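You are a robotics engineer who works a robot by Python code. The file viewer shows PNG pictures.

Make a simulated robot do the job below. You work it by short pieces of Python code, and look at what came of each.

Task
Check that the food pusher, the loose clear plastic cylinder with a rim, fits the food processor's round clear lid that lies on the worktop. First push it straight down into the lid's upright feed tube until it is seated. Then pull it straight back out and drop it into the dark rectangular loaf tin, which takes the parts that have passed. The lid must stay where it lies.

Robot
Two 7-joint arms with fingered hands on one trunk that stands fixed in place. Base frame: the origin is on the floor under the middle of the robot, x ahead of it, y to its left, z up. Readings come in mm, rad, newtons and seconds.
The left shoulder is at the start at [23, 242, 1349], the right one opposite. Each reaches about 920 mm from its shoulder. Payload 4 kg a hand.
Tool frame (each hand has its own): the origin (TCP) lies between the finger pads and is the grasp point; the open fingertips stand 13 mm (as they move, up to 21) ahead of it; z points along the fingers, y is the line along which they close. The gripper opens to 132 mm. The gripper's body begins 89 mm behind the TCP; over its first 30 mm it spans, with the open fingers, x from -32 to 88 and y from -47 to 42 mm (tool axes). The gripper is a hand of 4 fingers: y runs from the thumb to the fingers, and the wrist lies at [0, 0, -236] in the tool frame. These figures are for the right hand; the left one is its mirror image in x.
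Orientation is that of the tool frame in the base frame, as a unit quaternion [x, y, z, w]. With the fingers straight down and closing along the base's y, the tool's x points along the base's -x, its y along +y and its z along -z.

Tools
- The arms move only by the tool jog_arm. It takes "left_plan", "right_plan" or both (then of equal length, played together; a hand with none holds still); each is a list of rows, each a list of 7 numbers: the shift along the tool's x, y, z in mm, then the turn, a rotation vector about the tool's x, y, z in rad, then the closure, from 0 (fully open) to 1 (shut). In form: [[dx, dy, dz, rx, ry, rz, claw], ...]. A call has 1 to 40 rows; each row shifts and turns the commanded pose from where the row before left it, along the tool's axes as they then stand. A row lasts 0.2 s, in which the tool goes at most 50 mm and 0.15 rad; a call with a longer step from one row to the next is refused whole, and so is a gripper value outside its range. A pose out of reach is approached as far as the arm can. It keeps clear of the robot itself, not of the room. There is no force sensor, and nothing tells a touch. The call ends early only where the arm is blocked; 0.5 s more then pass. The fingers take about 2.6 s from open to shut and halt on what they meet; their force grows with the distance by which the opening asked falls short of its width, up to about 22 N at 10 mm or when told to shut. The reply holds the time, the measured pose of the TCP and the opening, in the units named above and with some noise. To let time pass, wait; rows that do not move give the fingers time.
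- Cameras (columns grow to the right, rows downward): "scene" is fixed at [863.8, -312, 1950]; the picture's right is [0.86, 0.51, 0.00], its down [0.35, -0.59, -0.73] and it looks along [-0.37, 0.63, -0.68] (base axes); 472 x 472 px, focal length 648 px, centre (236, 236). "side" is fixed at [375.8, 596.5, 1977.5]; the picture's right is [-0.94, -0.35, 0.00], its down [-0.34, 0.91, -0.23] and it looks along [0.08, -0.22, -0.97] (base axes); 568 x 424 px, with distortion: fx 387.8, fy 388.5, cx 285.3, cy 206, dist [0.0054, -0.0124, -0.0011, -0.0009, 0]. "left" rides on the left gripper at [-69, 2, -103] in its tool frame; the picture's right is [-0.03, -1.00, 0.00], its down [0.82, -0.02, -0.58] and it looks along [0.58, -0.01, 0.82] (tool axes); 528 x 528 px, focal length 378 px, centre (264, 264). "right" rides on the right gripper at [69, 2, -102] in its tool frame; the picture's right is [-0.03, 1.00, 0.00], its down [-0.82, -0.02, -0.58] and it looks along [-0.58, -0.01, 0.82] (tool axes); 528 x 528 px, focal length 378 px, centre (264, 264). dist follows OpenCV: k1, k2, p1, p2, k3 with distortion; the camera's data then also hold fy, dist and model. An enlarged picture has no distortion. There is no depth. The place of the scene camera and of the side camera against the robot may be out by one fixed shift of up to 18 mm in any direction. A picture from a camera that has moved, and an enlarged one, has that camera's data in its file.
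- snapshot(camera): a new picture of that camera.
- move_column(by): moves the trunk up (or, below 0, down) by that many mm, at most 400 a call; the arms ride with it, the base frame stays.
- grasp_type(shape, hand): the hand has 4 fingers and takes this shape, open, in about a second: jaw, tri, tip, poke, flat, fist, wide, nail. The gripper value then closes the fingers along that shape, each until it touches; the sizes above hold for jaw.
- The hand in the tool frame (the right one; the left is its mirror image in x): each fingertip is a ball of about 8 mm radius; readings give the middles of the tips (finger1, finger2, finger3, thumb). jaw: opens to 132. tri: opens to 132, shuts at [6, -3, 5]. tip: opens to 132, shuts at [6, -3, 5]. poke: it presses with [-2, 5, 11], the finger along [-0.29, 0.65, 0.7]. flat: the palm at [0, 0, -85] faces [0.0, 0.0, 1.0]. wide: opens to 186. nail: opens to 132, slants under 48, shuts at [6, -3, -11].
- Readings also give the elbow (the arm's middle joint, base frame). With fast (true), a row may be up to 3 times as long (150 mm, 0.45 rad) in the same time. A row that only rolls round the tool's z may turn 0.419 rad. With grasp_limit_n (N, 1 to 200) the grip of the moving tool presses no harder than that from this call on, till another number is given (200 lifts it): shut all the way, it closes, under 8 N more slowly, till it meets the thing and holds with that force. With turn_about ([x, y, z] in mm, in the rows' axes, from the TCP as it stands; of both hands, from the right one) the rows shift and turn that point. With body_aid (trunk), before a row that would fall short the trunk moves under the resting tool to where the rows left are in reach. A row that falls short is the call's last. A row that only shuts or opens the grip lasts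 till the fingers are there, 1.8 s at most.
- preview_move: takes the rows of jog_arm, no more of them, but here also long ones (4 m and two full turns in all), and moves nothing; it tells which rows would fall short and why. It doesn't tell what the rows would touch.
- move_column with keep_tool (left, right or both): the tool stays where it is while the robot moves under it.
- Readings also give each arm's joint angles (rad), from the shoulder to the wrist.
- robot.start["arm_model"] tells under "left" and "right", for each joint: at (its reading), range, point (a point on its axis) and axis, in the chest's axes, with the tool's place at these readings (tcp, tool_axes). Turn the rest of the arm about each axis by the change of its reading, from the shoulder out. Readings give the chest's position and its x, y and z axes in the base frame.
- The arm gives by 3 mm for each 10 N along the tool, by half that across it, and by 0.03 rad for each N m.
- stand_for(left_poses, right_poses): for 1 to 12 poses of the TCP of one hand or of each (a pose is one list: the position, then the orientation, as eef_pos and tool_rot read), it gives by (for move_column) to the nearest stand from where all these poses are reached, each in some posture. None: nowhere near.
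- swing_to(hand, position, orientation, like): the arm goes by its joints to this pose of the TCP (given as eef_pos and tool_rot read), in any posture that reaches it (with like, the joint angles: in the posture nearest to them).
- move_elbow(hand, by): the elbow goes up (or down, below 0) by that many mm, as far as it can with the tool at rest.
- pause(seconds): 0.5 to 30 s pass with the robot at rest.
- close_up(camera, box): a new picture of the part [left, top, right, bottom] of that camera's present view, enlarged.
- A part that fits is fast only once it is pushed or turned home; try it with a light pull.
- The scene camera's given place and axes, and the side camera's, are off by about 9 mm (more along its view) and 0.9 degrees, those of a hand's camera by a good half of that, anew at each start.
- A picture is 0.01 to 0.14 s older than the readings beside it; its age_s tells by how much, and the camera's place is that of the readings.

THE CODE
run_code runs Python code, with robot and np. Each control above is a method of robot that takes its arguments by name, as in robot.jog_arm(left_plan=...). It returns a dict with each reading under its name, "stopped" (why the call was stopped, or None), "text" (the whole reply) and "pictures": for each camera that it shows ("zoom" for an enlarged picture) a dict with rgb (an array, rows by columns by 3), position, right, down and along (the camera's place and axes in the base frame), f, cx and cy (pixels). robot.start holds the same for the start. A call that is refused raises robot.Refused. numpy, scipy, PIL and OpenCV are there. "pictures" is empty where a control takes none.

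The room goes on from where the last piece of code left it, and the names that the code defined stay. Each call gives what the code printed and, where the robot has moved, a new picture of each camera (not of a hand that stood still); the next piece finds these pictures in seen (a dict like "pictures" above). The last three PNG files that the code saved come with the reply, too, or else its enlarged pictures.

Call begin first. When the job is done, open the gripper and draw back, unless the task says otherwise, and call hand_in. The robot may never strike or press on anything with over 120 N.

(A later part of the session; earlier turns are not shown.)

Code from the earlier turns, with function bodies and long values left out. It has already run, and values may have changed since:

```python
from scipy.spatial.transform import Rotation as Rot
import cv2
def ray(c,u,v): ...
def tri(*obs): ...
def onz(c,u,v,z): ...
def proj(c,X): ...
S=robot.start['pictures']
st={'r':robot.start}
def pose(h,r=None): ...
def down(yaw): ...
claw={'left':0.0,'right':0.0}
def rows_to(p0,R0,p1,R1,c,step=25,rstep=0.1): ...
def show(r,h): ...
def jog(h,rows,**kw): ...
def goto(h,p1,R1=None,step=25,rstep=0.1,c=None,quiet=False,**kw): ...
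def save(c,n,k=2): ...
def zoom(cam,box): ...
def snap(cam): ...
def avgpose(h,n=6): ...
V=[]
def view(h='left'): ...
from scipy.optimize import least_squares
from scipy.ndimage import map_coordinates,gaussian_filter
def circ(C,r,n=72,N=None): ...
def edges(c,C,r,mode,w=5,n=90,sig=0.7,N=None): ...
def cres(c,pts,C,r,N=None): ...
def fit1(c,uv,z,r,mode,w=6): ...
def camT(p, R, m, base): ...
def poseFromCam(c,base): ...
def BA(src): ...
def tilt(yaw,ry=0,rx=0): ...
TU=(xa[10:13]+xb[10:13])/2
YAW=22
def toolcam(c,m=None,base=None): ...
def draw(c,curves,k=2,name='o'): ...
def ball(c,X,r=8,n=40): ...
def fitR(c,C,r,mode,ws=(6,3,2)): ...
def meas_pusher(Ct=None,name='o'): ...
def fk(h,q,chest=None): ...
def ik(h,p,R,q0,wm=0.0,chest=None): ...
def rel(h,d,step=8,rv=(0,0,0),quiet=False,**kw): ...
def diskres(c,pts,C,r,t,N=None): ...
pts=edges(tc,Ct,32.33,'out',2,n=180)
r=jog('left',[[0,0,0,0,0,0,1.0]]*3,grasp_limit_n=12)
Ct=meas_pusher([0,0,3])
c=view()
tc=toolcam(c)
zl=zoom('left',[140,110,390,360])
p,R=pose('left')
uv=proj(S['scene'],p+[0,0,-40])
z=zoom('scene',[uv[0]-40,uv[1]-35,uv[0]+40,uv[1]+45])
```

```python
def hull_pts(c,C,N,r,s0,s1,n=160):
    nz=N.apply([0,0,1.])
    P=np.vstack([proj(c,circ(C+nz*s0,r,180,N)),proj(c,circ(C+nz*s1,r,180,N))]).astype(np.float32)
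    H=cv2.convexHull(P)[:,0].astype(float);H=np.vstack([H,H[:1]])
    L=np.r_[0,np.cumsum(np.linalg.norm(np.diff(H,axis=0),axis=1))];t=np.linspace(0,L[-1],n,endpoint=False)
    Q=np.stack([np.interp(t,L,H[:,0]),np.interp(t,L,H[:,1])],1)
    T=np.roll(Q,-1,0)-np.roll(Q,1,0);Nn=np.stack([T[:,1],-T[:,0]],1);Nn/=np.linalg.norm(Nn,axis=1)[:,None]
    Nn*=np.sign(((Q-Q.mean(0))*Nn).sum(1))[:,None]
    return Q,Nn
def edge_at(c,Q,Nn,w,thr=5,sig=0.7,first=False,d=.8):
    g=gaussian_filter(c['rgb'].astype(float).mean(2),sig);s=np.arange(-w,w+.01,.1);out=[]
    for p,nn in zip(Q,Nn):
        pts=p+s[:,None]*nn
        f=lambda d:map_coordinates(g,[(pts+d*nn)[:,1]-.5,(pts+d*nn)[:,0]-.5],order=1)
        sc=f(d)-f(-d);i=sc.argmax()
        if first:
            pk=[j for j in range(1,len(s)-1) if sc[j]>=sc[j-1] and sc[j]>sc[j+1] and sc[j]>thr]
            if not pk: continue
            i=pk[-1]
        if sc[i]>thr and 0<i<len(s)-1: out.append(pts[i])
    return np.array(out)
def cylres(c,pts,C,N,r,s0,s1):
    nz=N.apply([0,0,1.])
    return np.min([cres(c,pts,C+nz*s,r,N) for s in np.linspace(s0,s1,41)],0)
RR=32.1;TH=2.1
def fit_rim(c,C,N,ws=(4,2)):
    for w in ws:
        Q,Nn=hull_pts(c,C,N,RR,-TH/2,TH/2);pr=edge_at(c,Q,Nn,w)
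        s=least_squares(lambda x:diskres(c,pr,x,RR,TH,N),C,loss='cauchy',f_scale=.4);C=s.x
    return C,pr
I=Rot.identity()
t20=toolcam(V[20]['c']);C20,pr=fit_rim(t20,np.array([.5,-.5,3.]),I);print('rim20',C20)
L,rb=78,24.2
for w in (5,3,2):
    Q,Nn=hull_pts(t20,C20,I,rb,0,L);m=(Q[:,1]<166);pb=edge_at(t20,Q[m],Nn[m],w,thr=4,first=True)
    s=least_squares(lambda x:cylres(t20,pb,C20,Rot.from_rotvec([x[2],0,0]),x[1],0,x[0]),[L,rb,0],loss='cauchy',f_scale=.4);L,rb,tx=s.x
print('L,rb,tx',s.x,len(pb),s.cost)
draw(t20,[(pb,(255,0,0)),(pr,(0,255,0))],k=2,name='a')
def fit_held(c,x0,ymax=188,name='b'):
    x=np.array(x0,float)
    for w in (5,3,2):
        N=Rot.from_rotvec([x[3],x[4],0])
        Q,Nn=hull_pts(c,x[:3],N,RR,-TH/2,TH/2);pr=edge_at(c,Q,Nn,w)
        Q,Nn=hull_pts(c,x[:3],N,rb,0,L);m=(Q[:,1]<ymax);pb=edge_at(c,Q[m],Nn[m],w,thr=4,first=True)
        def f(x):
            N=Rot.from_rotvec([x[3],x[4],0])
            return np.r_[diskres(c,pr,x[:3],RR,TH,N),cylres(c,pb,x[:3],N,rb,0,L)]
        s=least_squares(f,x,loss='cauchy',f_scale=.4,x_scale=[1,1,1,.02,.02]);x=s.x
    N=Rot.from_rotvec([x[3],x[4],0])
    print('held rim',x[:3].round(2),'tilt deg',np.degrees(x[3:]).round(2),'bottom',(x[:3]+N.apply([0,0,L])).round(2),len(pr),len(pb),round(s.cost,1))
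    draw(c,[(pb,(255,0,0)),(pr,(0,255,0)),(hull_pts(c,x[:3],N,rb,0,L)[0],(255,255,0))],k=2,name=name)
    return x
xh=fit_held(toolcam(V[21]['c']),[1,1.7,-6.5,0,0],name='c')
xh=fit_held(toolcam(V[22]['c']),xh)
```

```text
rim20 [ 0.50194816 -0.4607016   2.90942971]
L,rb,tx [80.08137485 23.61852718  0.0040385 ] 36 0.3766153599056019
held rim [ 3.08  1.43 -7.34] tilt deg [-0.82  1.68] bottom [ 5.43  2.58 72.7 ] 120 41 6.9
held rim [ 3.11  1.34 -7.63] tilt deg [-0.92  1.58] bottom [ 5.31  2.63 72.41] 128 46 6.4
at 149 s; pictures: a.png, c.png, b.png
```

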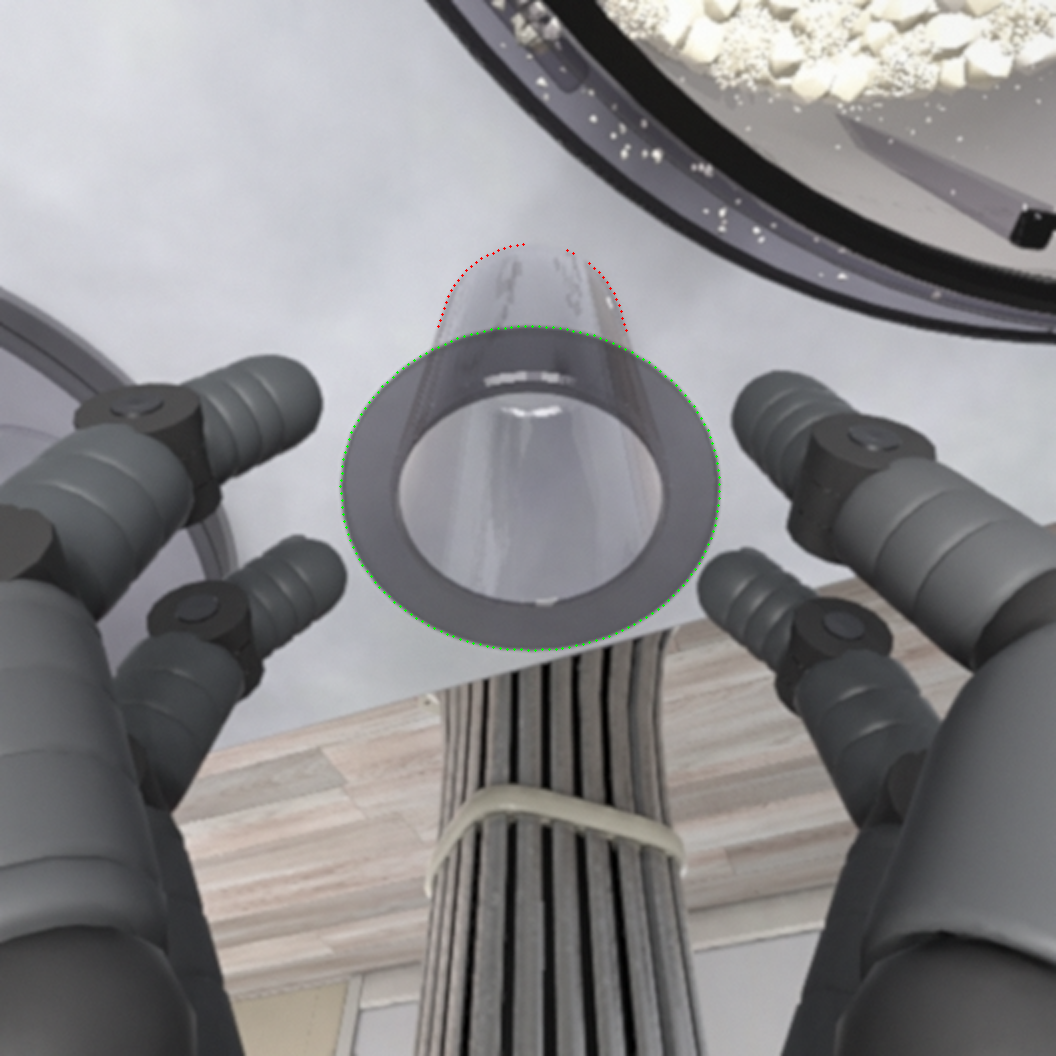

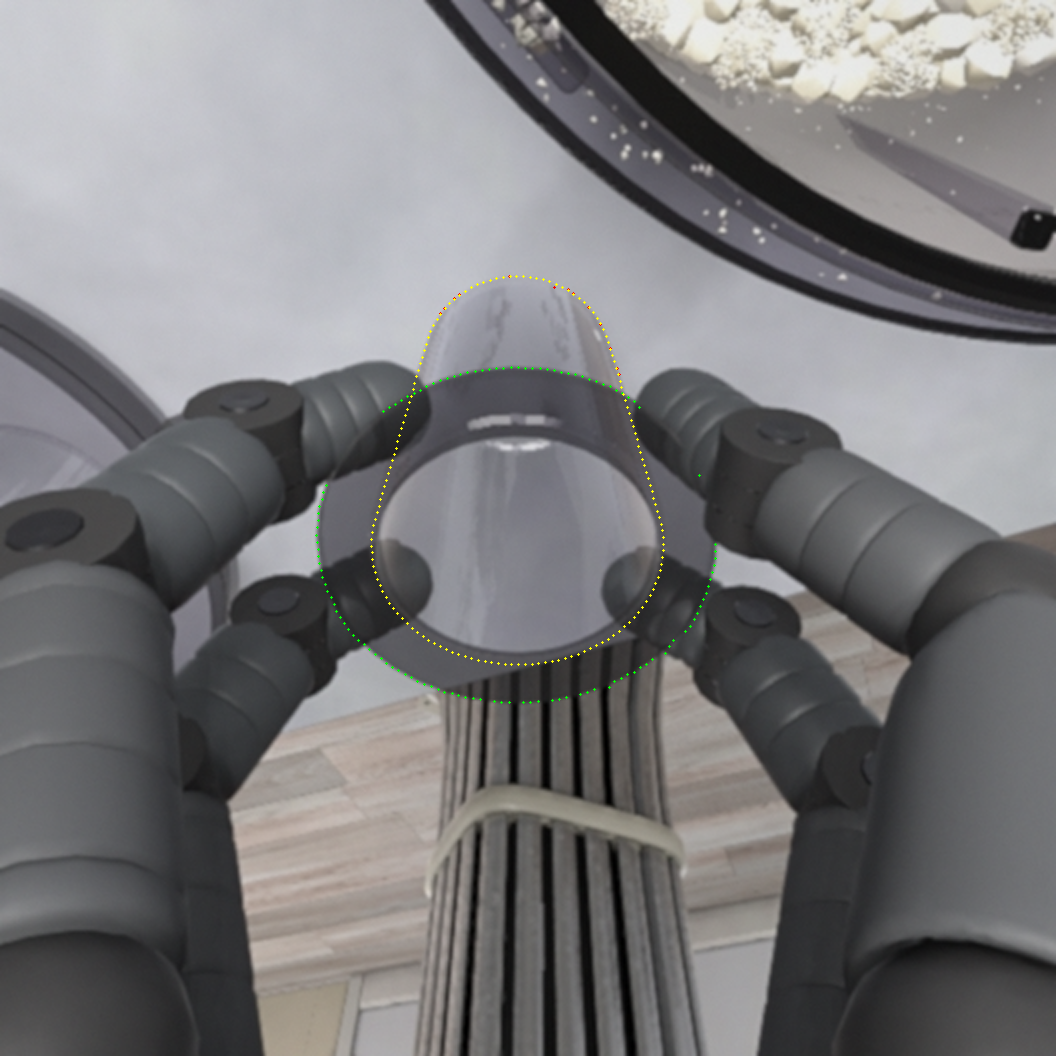

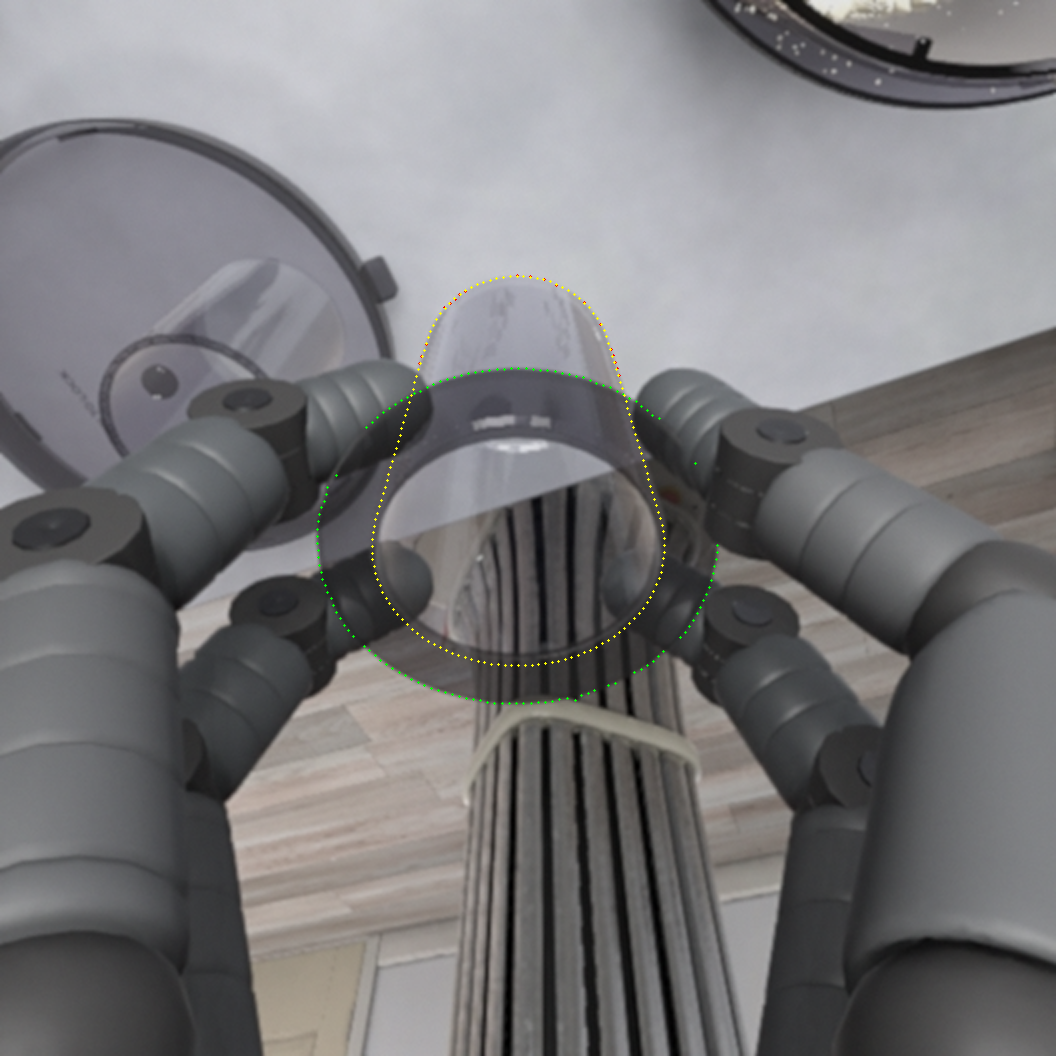

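```python
Nh=Rot.from_rotvec([xh[3],xh[4],0]);Bt=xh[:3]+Nh.apply([0,0,L])
Rin=down(YAW)*Nh.inv()
def tcp_for(bottom): return np.array(bottom)-Rin.apply(Bt)
goto('left',tcp_for([TU[0],TU[1],1040]),Rin,step=12)
goto('left',tcp_for([TU[0],TU[1],1023]),Rin,step=6)
c=view();tc=toolcam(c);p,R=pose('left')
print('bottom by readings',p+R.apply(Bt),'axis',R.apply(Nh.apply([0,0,1])))
zl=zoom('left',[180,100,340,260]);save(zl,'zl')
z=zoom('scene',[255,283,335,363]);save(z,'z')
Tt=R.inv().apply(TU-p);print(Tt)
tz=toolcam(zl)
draw(tz,[(proj(tz,circ(Tt,27.85,N=R.inv())),(255,0,0)),(proj(tz,circ(Bt,rb,N=Nh)),(0,255,0))],name='zl')
```

```text
left t 150.8 pos [ 571.6  422.3 1112.2] yaw/pitch/roll [21.9  -1.59 -0.39] w 36.9 stopped None q [1.991, 0.942, -1.902, 1.339, -1.356, 1.58, -0.826]
left t 151.9 pos [ 567.2  422.2 1094.7] yaw/pitch/roll [21.9  -2.   -0.08] w 36.0 stopped None q [1.97, 0.96, -1.906, 1.374, -1.375, 1.546, -0.808]
view 23 [ 567.1  422.2 1095. ] [0.   0.05 0.04] [21.9  -2.   -0.08] cam in tool [ -70.2    1.2 -103.1]
bottom by readings [ 563.72221235  422.5833593  1022.40444451] axis [ 0.00333748  0.00326053 -0.99998912]
[ 3.43982281  2.49702315 86.89266652]
at 155 s; pictures: scene, left, side, z.png, zl.png
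```

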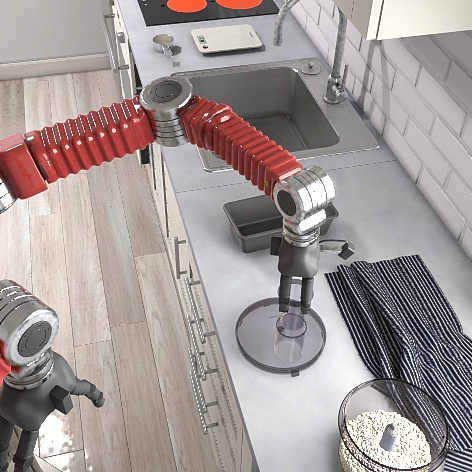

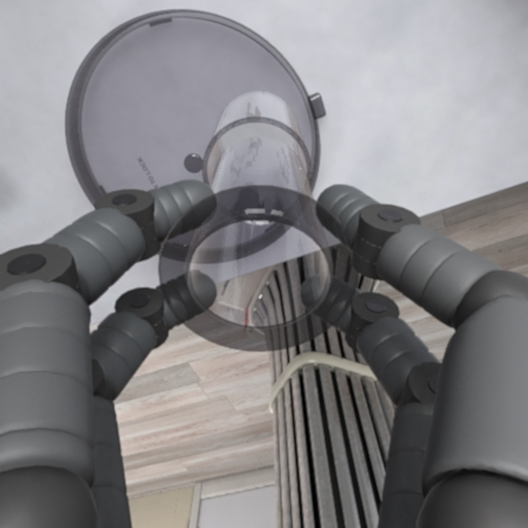

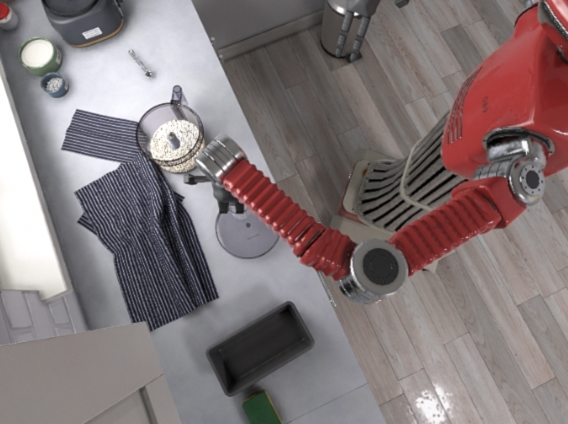

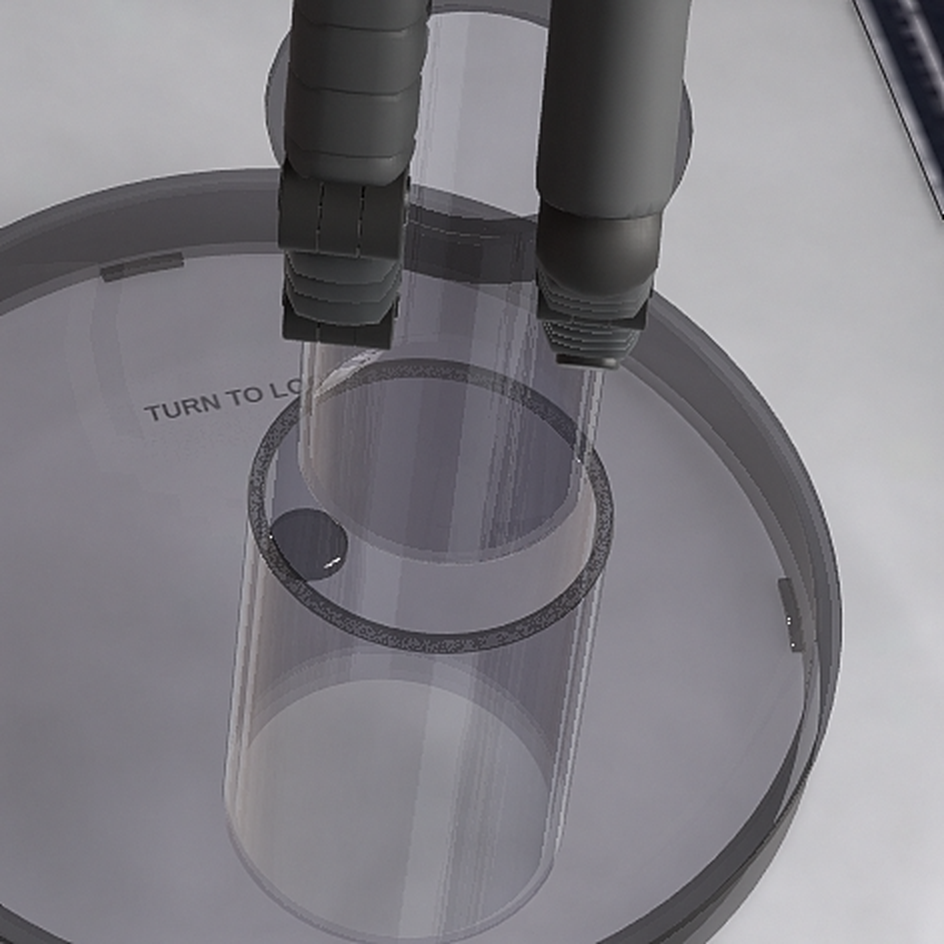

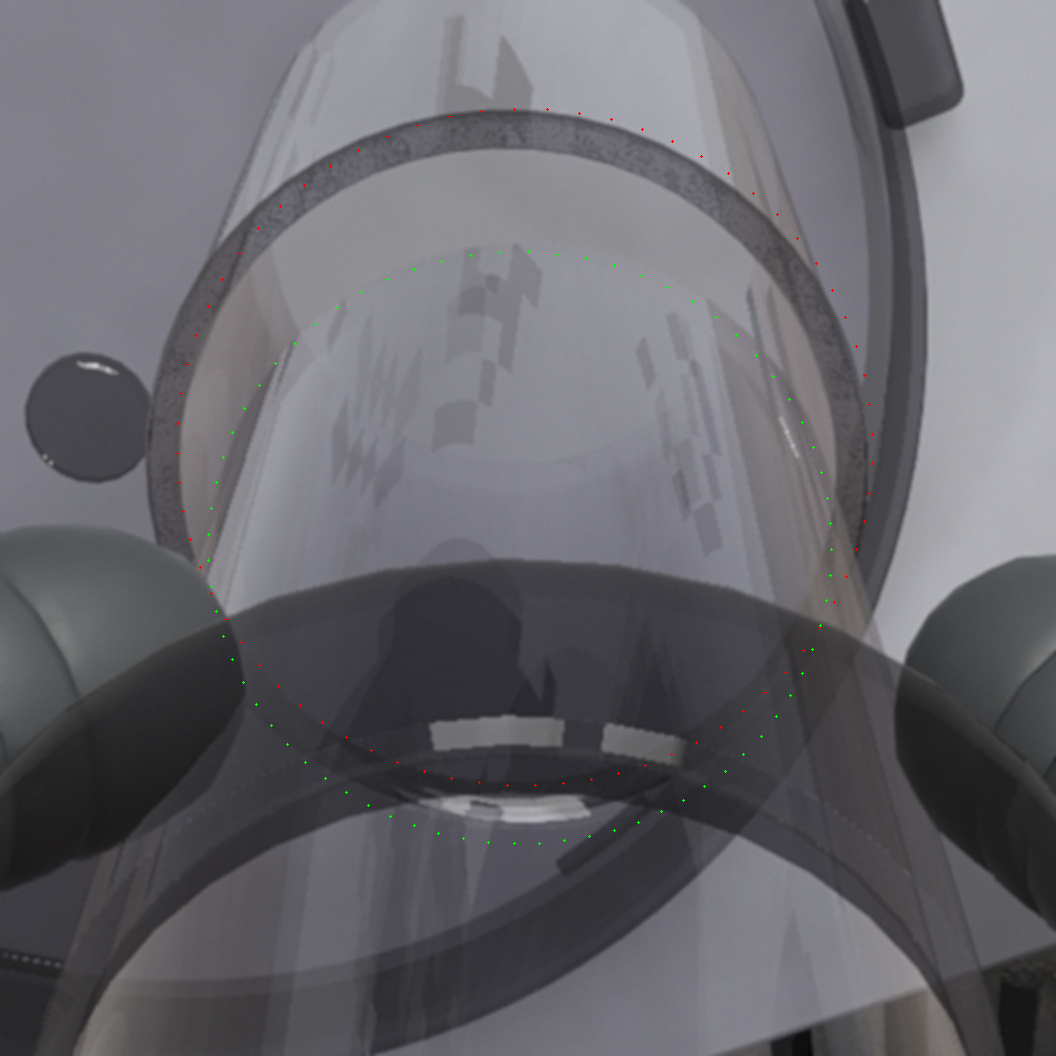

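```python
RO=29.15
def fit_tube_zoom(tz,Tt,N,vmax=280):
    C=np.array(Tt,float)
    for w in (20,8,4):
        Q,Nn=hull_pts(tz,C,N,RO,-.01,.01);m=(Q[:,1]<vmax)&(Q[:,1]>w+3)&(Q[:,0]>w+3)&(Q[:,0]<528-w-3)
        pts=edge_at(tz,Q[m],Nn[m],w,thr=6,sig=1.2,d=2)
        s=least_squares(lambda x:np.r_[cres(tz,pts,x,RO,N),(x[2]-Tt[2])*1.0],C,loss='cauchy',f_scale=.8);C=s.x
    return C,pts
Tf,pts=fit_tube_zoom(tz,Tt+[1.5,1.4,0],R.inv());print('tube in tool',Tf,len(pts),'base',p+R.apply(Tf))
ax=Nh.apply([0,0,1]);d=Tf-Bt;gap=d@ax;off=d-gap*ax;print('gap',gap,'lateral',off)
# scene camera: tube ring and pusher foot
Cs=onz(z,430/2,505/2,1008);Cs,rs,_=fit1(z,(215,252.5),1000,27.8,5,w=10);print('scene tube',Cs,rs)
zs=z
draw(z,[(proj(z,circ(Cs,rs)),(255,0,0)),(hull_pts(z,Cs+[0,0,gap],I,rb*rs/27.85,0,L)[0],(0,255,0)),(proj(z,circ(Cs+[0,0,gap+L],RR*rs/27.85)),(0,255,255))],name='z')
```

```text
tube in tool [ 4.92347724  3.87467047 87.3047206 ] 86 base [ 564.13570345  423.86663505 1007.51628003]
gap 14.893566594768764 lateral [-0.79807314  1.00991759  0.00573051]
scene tube [ 563.18723087  401.16500389 1000.        ] 27.2525293453249
at 155 s; pictures: z.png
```

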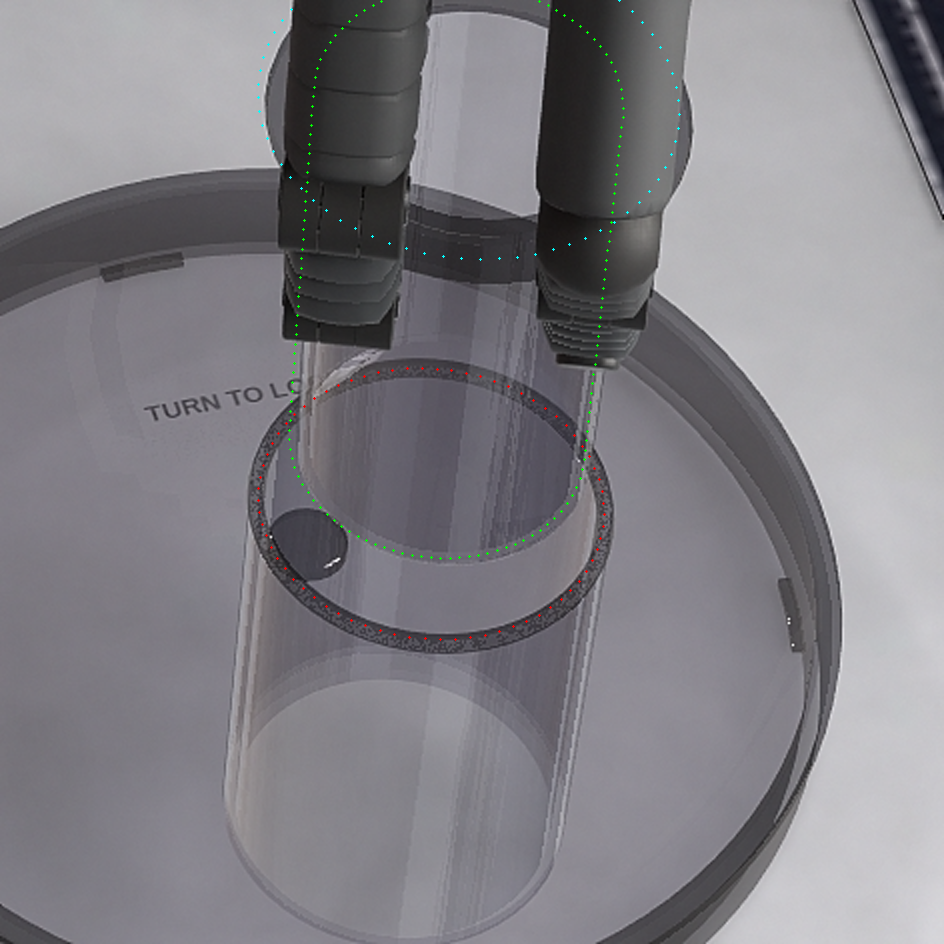

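```python
def along(dz,dx=0,dy=0,step=4,**kw):
    return rel('left',ax*dz+np.array([dx,dy,0]),step=step,**kw)
def check(Tt_guess=None,box=[255,283,335,363]):
    c=view();p,R=pose('left')
    zl=zoom('left',[180,100,340,260]);tz=toolcam(zl)
    Tt=R.inv().apply(TU2-p)
    try:
        Tf,pts=fit_tube_zoom(tz,Tt,R.inv());d=Tf-Bt;gap=d@ax;print('tube base',(p+R.apply(Tf)).round(1),len(pts),'gap',round(gap,1),'lateral',(d-gap*ax).round(2))
    except Exception as e: print(e);gap=(Tt-Bt)@ax
    save(zl,'zl')
    z=zoom('scene',box)
    draw(z,[(proj(z,circ(Cs,rs)),(255,0,0)),(hull_pts(z,Cs+[0,0,gap+2],I,rb*rs/27.85,0,76)[0],(0,255,0))],name='z')
    return z
TU2=np.array([565,423.5,1007.8])
along(13,0.6,1.0)
z=check()
```

```text
left t 156.3 pos [ 568.   424.1 1083.2] yaw/pitch/roll [21.9  -2.   -0.08] w 36.4 stopped None q [1.95, 0.967, -1.909, 1.382, -1.384, 1.524, -0.806]
view 24 [ 568.1  424.  1083.4] [0. 0. 0.] [21.9  -2.   -0.08] cam in tool [ -69.4    0.1 -103. ]
tube base [ 565.1  424.9 1008. ] 75 gap 2.8 lateral [-0.56  0.31  0.01]
at 159 s; pictures: scene, left, side, zl.png, z.png
```

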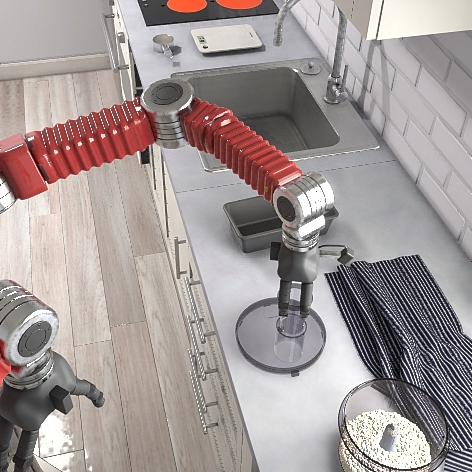

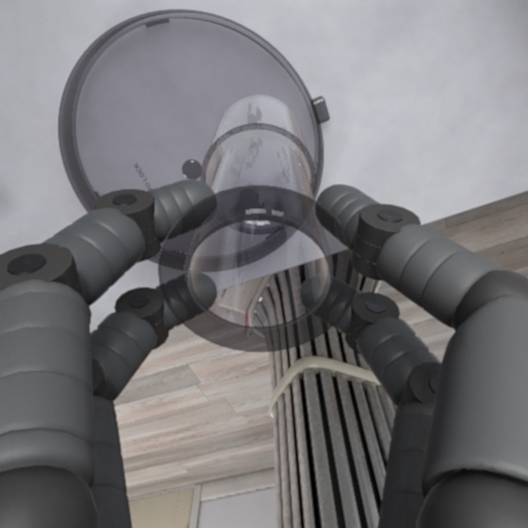

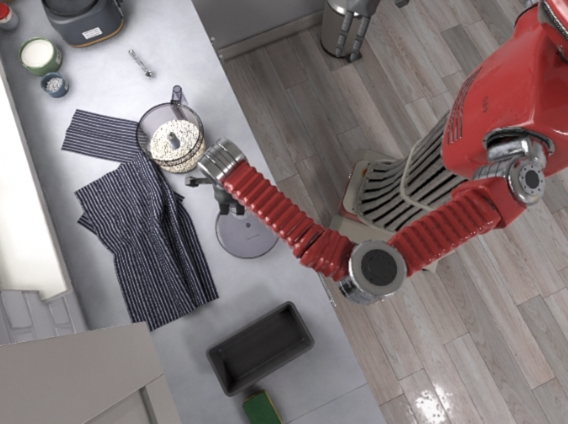

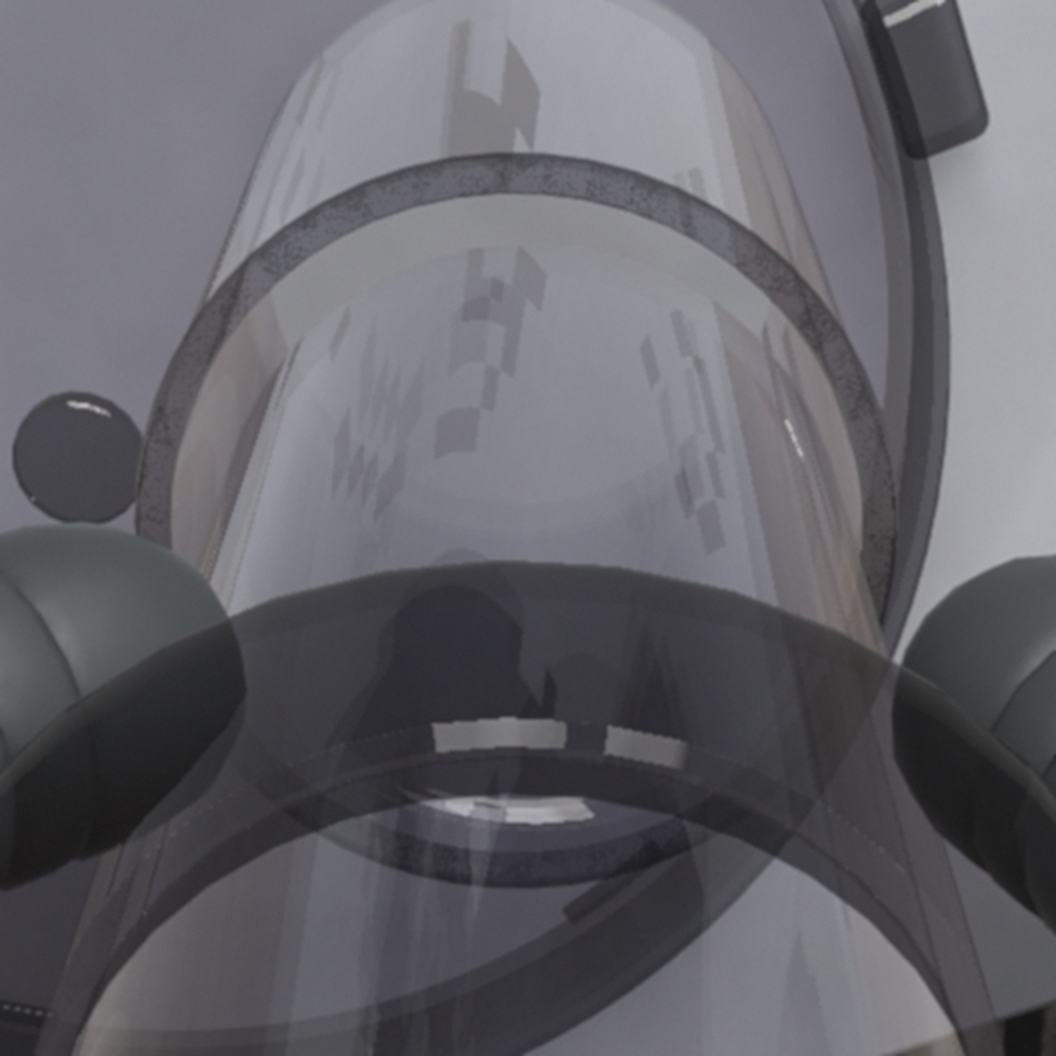

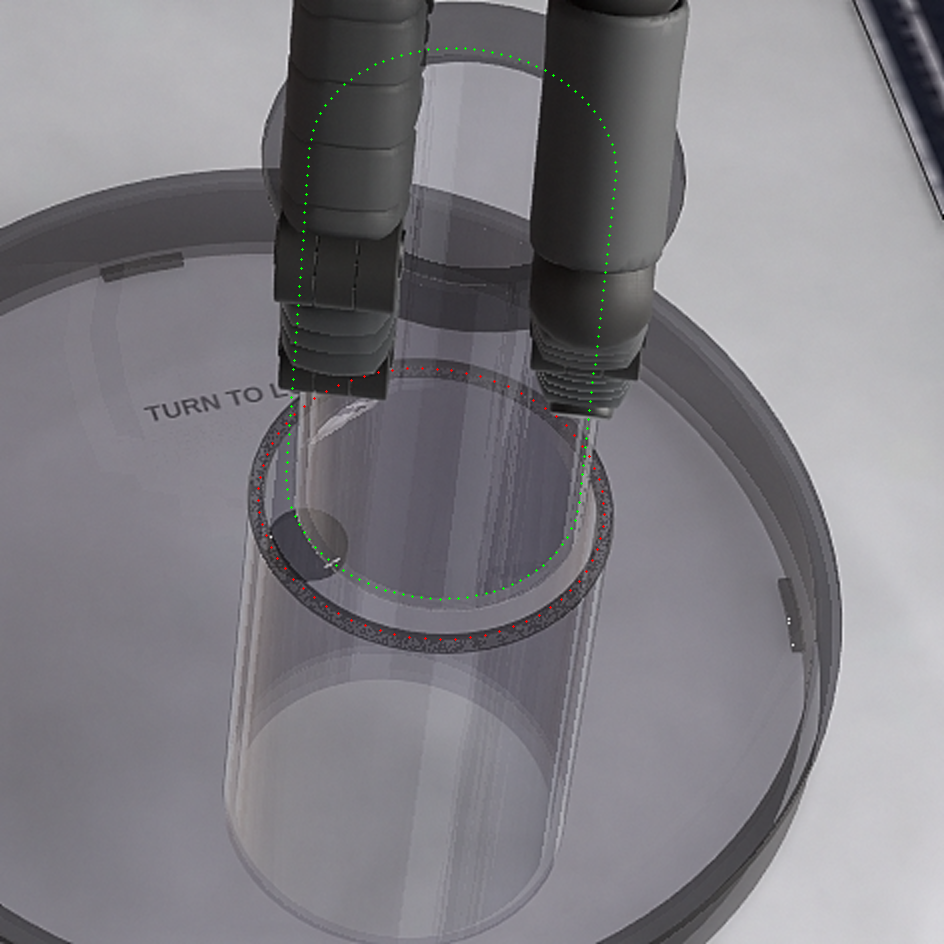

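```python
along(0,1.1,0.4)
along(22,step=3)
z=check()
```

```text
left t 160.1 pos [ 566.3  423.8 1082. ] yaw/pitch/roll [21.9  -2.   -0.08] w 36.7 stopped None q [1.951, 0.97, -1.909, 1.389, -1.386, 1.524, -0.805]
left t 162.2 pos [ 566.1  422.3 1060.5] yaw/pitch/roll [21.9  -2.   -0.08] w 36.2 stopped None q [1.934, 0.972, -1.948, 1.4, -1.386, 1.47, -0.801]
view 25 [ 565.8  422.8 1060.8] [0.   0.   0.04] [21.9  -2.   -0.08] cam in tool [ -71.5    1.3 -102.5]
tube base [ 564.2  423.3 1007.8] 69 gap -19.6 lateral [-1.76 -0.51  0.06]
at 165 s; pictures: scene, left, side, zl.png, z.png
```

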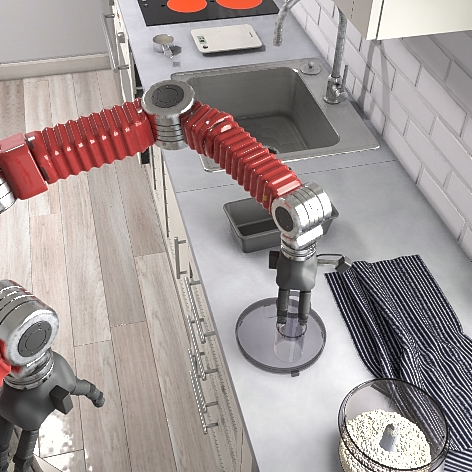

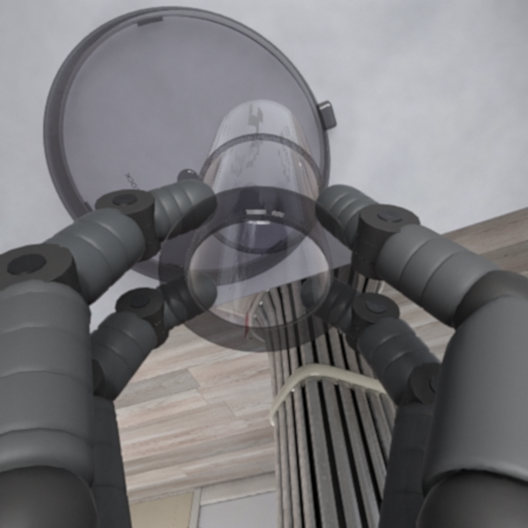

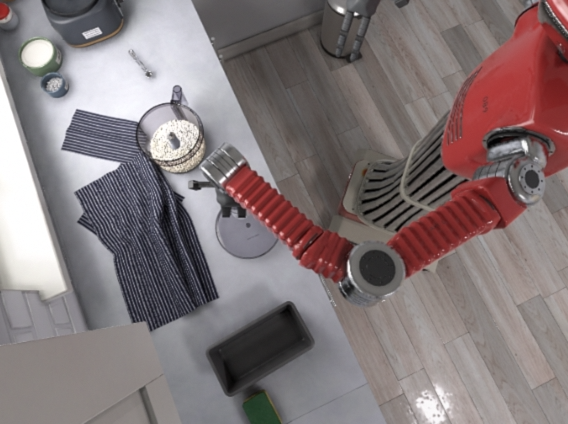

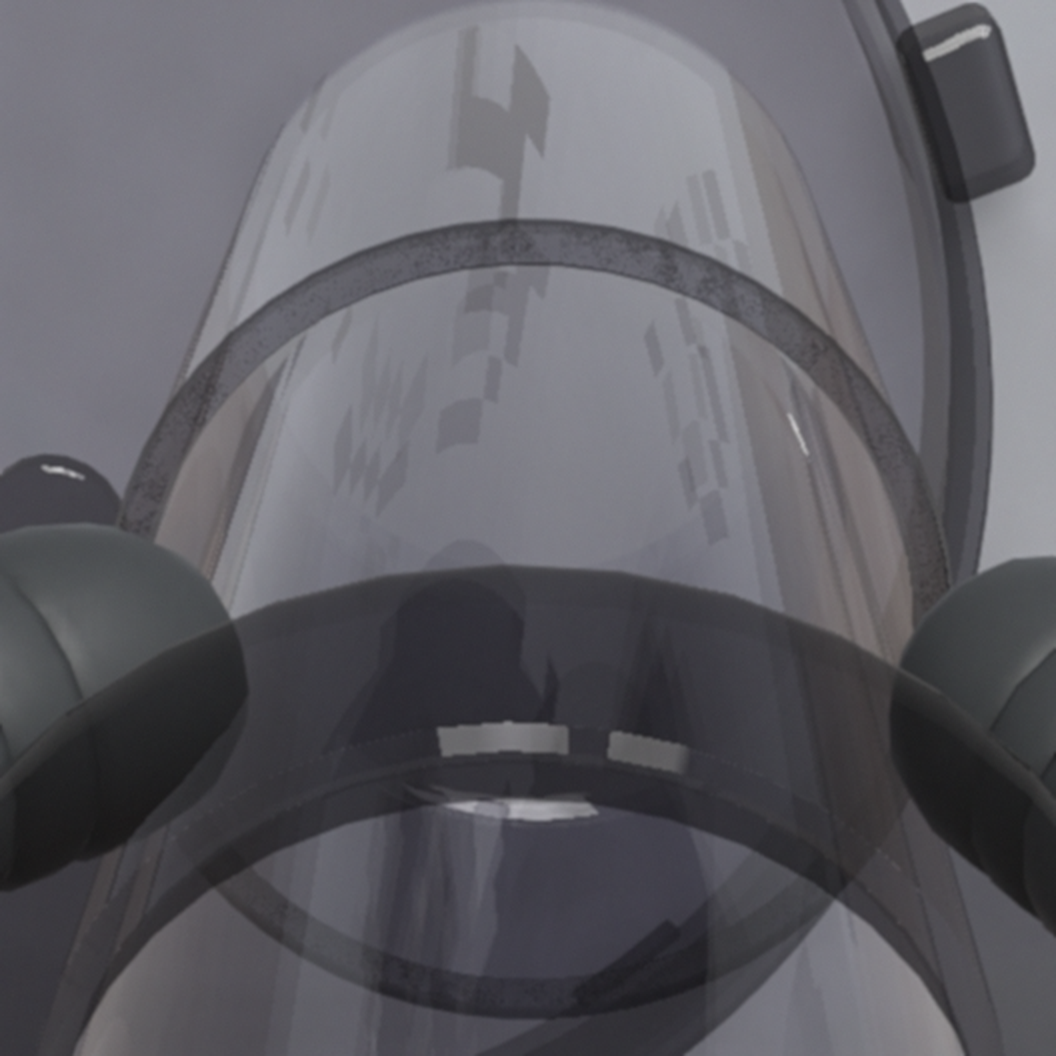

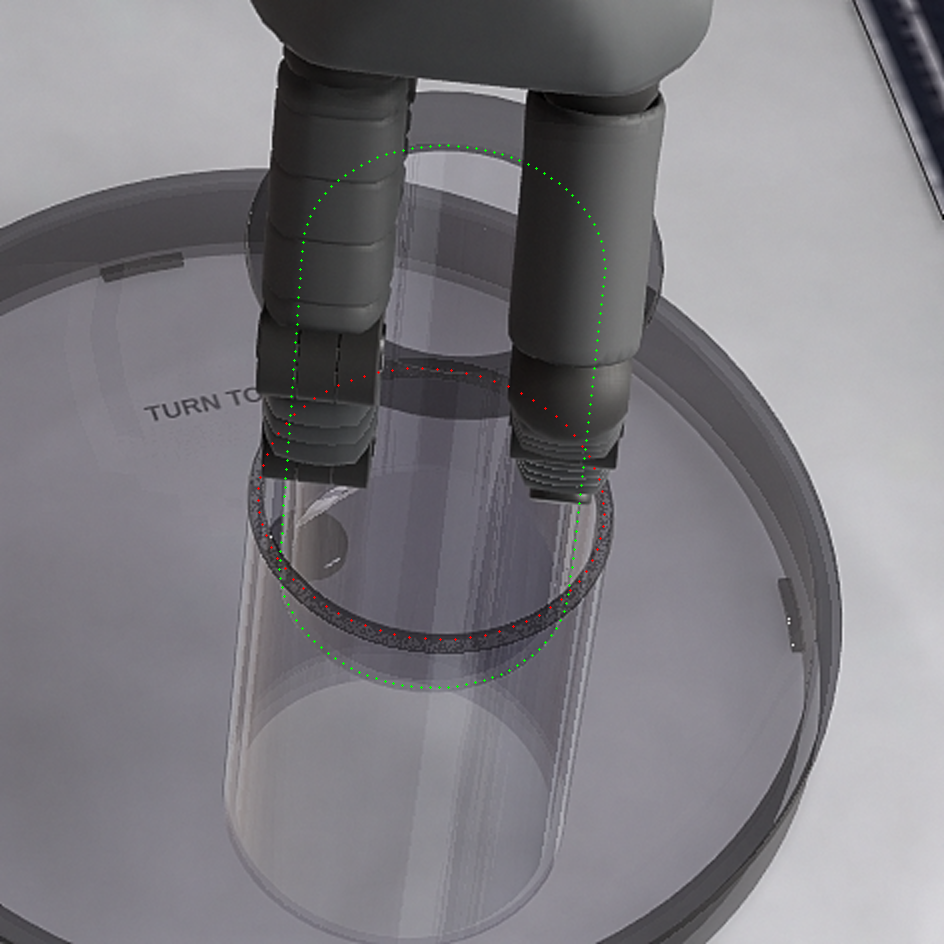

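```python
along(20,-0.3,-0.3,step=3)
along(17,step=2.5)
z=check(box=[255,293,335,373])
```

```text
left t 167.1 pos [ 567.4  424.2 1040.6] yaw/pitch/roll [21.9  -2.   -0.08] w 36.6 stopped None q [1.899, 0.974, -1.951, 1.4, -1.398, 1.435, -0.803]
left t 169.0 pos [ 566.8  422.7 1023.8] yaw/pitch/roll [21.9  -2.   -0.08] w 36.5 stopped None q [1.869, 0.976, -1.955, 1.408, -1.41, 1.403, -0.794]
view 26 [ 566.9  422.8 1023.7] [0.04 0.   0.07] [21.9  -2.   -0.08] cam in tool [ -68.6    2.4 -102.9]
tube base [ 565.   423.9 1007.9] 44 gap -56.8 lateral [-1.92  0.18  0.05]
at 172 s; pictures: scene, left, side, zl.png, z.png
```

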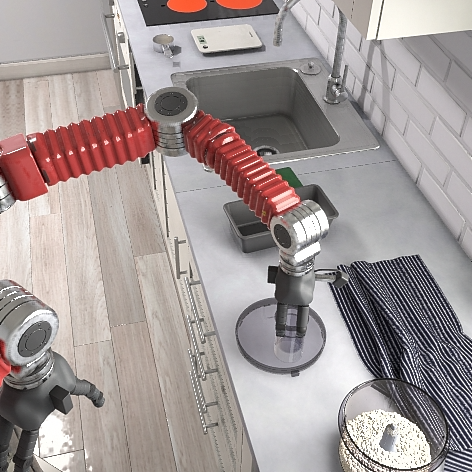

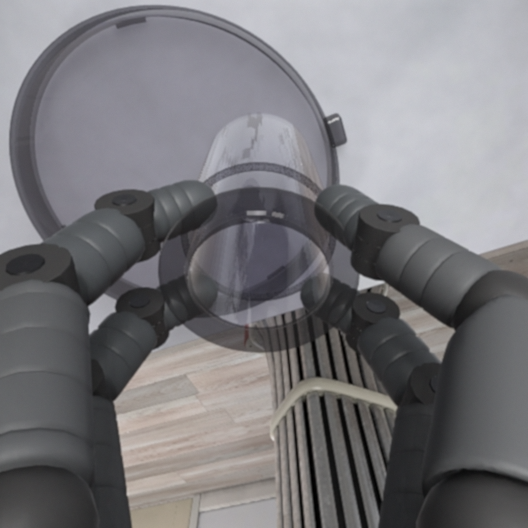

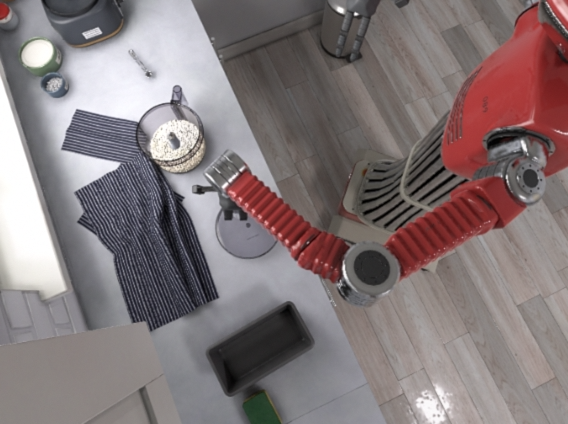

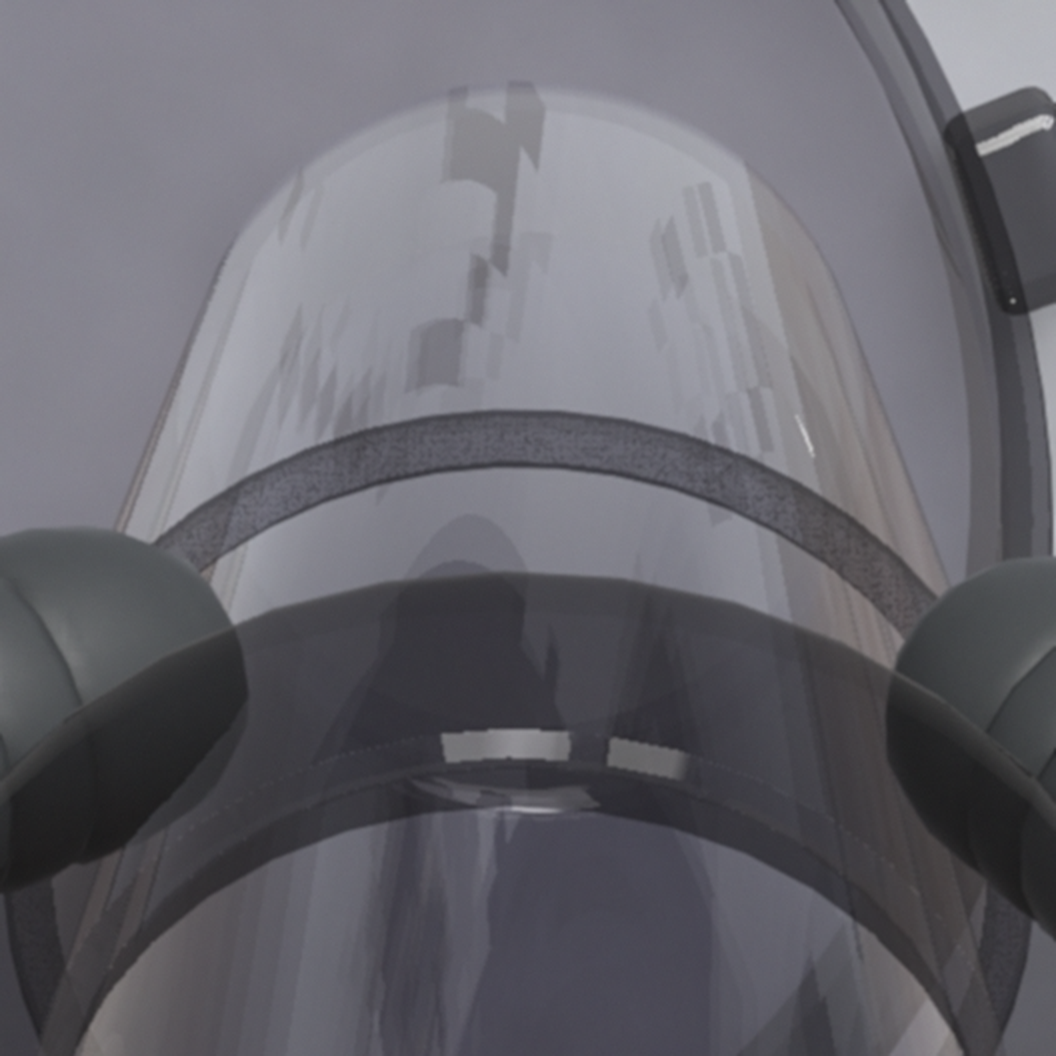

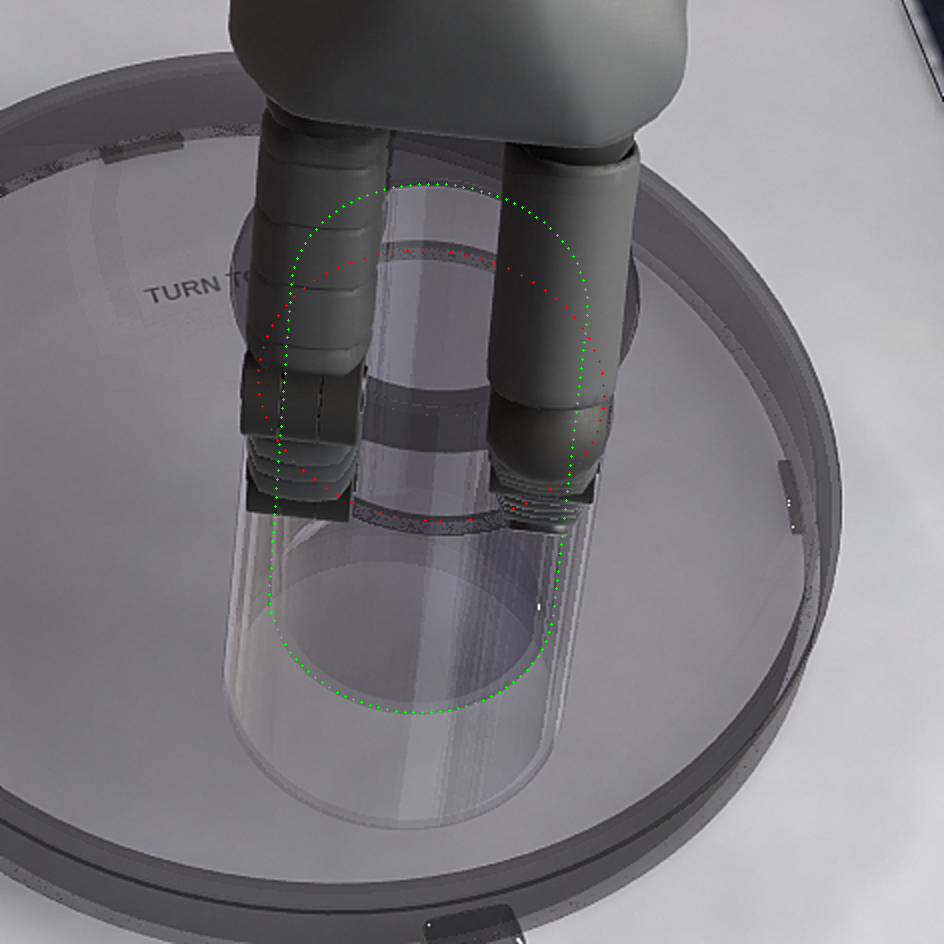

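```python
zb=zoom('scene',[230,290,330,390])
for c_ in (0.70,0.66,0.62):
    claw['left']=c_
    r=jog('left',[[0,0,0,0,0,0,c_]]*2);print(r['left_width'],r['left_fingertips'],r['left_eef_pos'])
c=view();tc=toolcam(c);save(c,'l')
z=zoom('scene',[255,293,335,373]);save(z,'z')
```

```text
38.6 [[-17.6, 24.3, 5.6], [18.1, 26.3, 3.7], [18.1, -23.6, 4.7], [-17.9, -26.2, 2.9]] [566.9, 422.5, 1024.1]
43.8 [[-18.3, 26.6, 4.1], [18.2, 29.5, 4.2], [18.4, -26.3, 4.8], [-18.2, -28.6, 4.0]] [566.9, 422.8, 1023.5]
49.7 [[-18.1, 32.6, 4.9], [18.4, 33.0, 5.2], [17.8, -33.3, 6.0], [-18.6, -32.8, 5.1]] [566.9, 422.9, 1023.6]
view 27 [ 566.9  422.8 1023.6] [0. 0. 0.] [21.9  -2.   -0.08] cam in tool [ -68.7    2.4 -102.9]
at 178 s; pictures: scene, left, side, l.png, z.png
```

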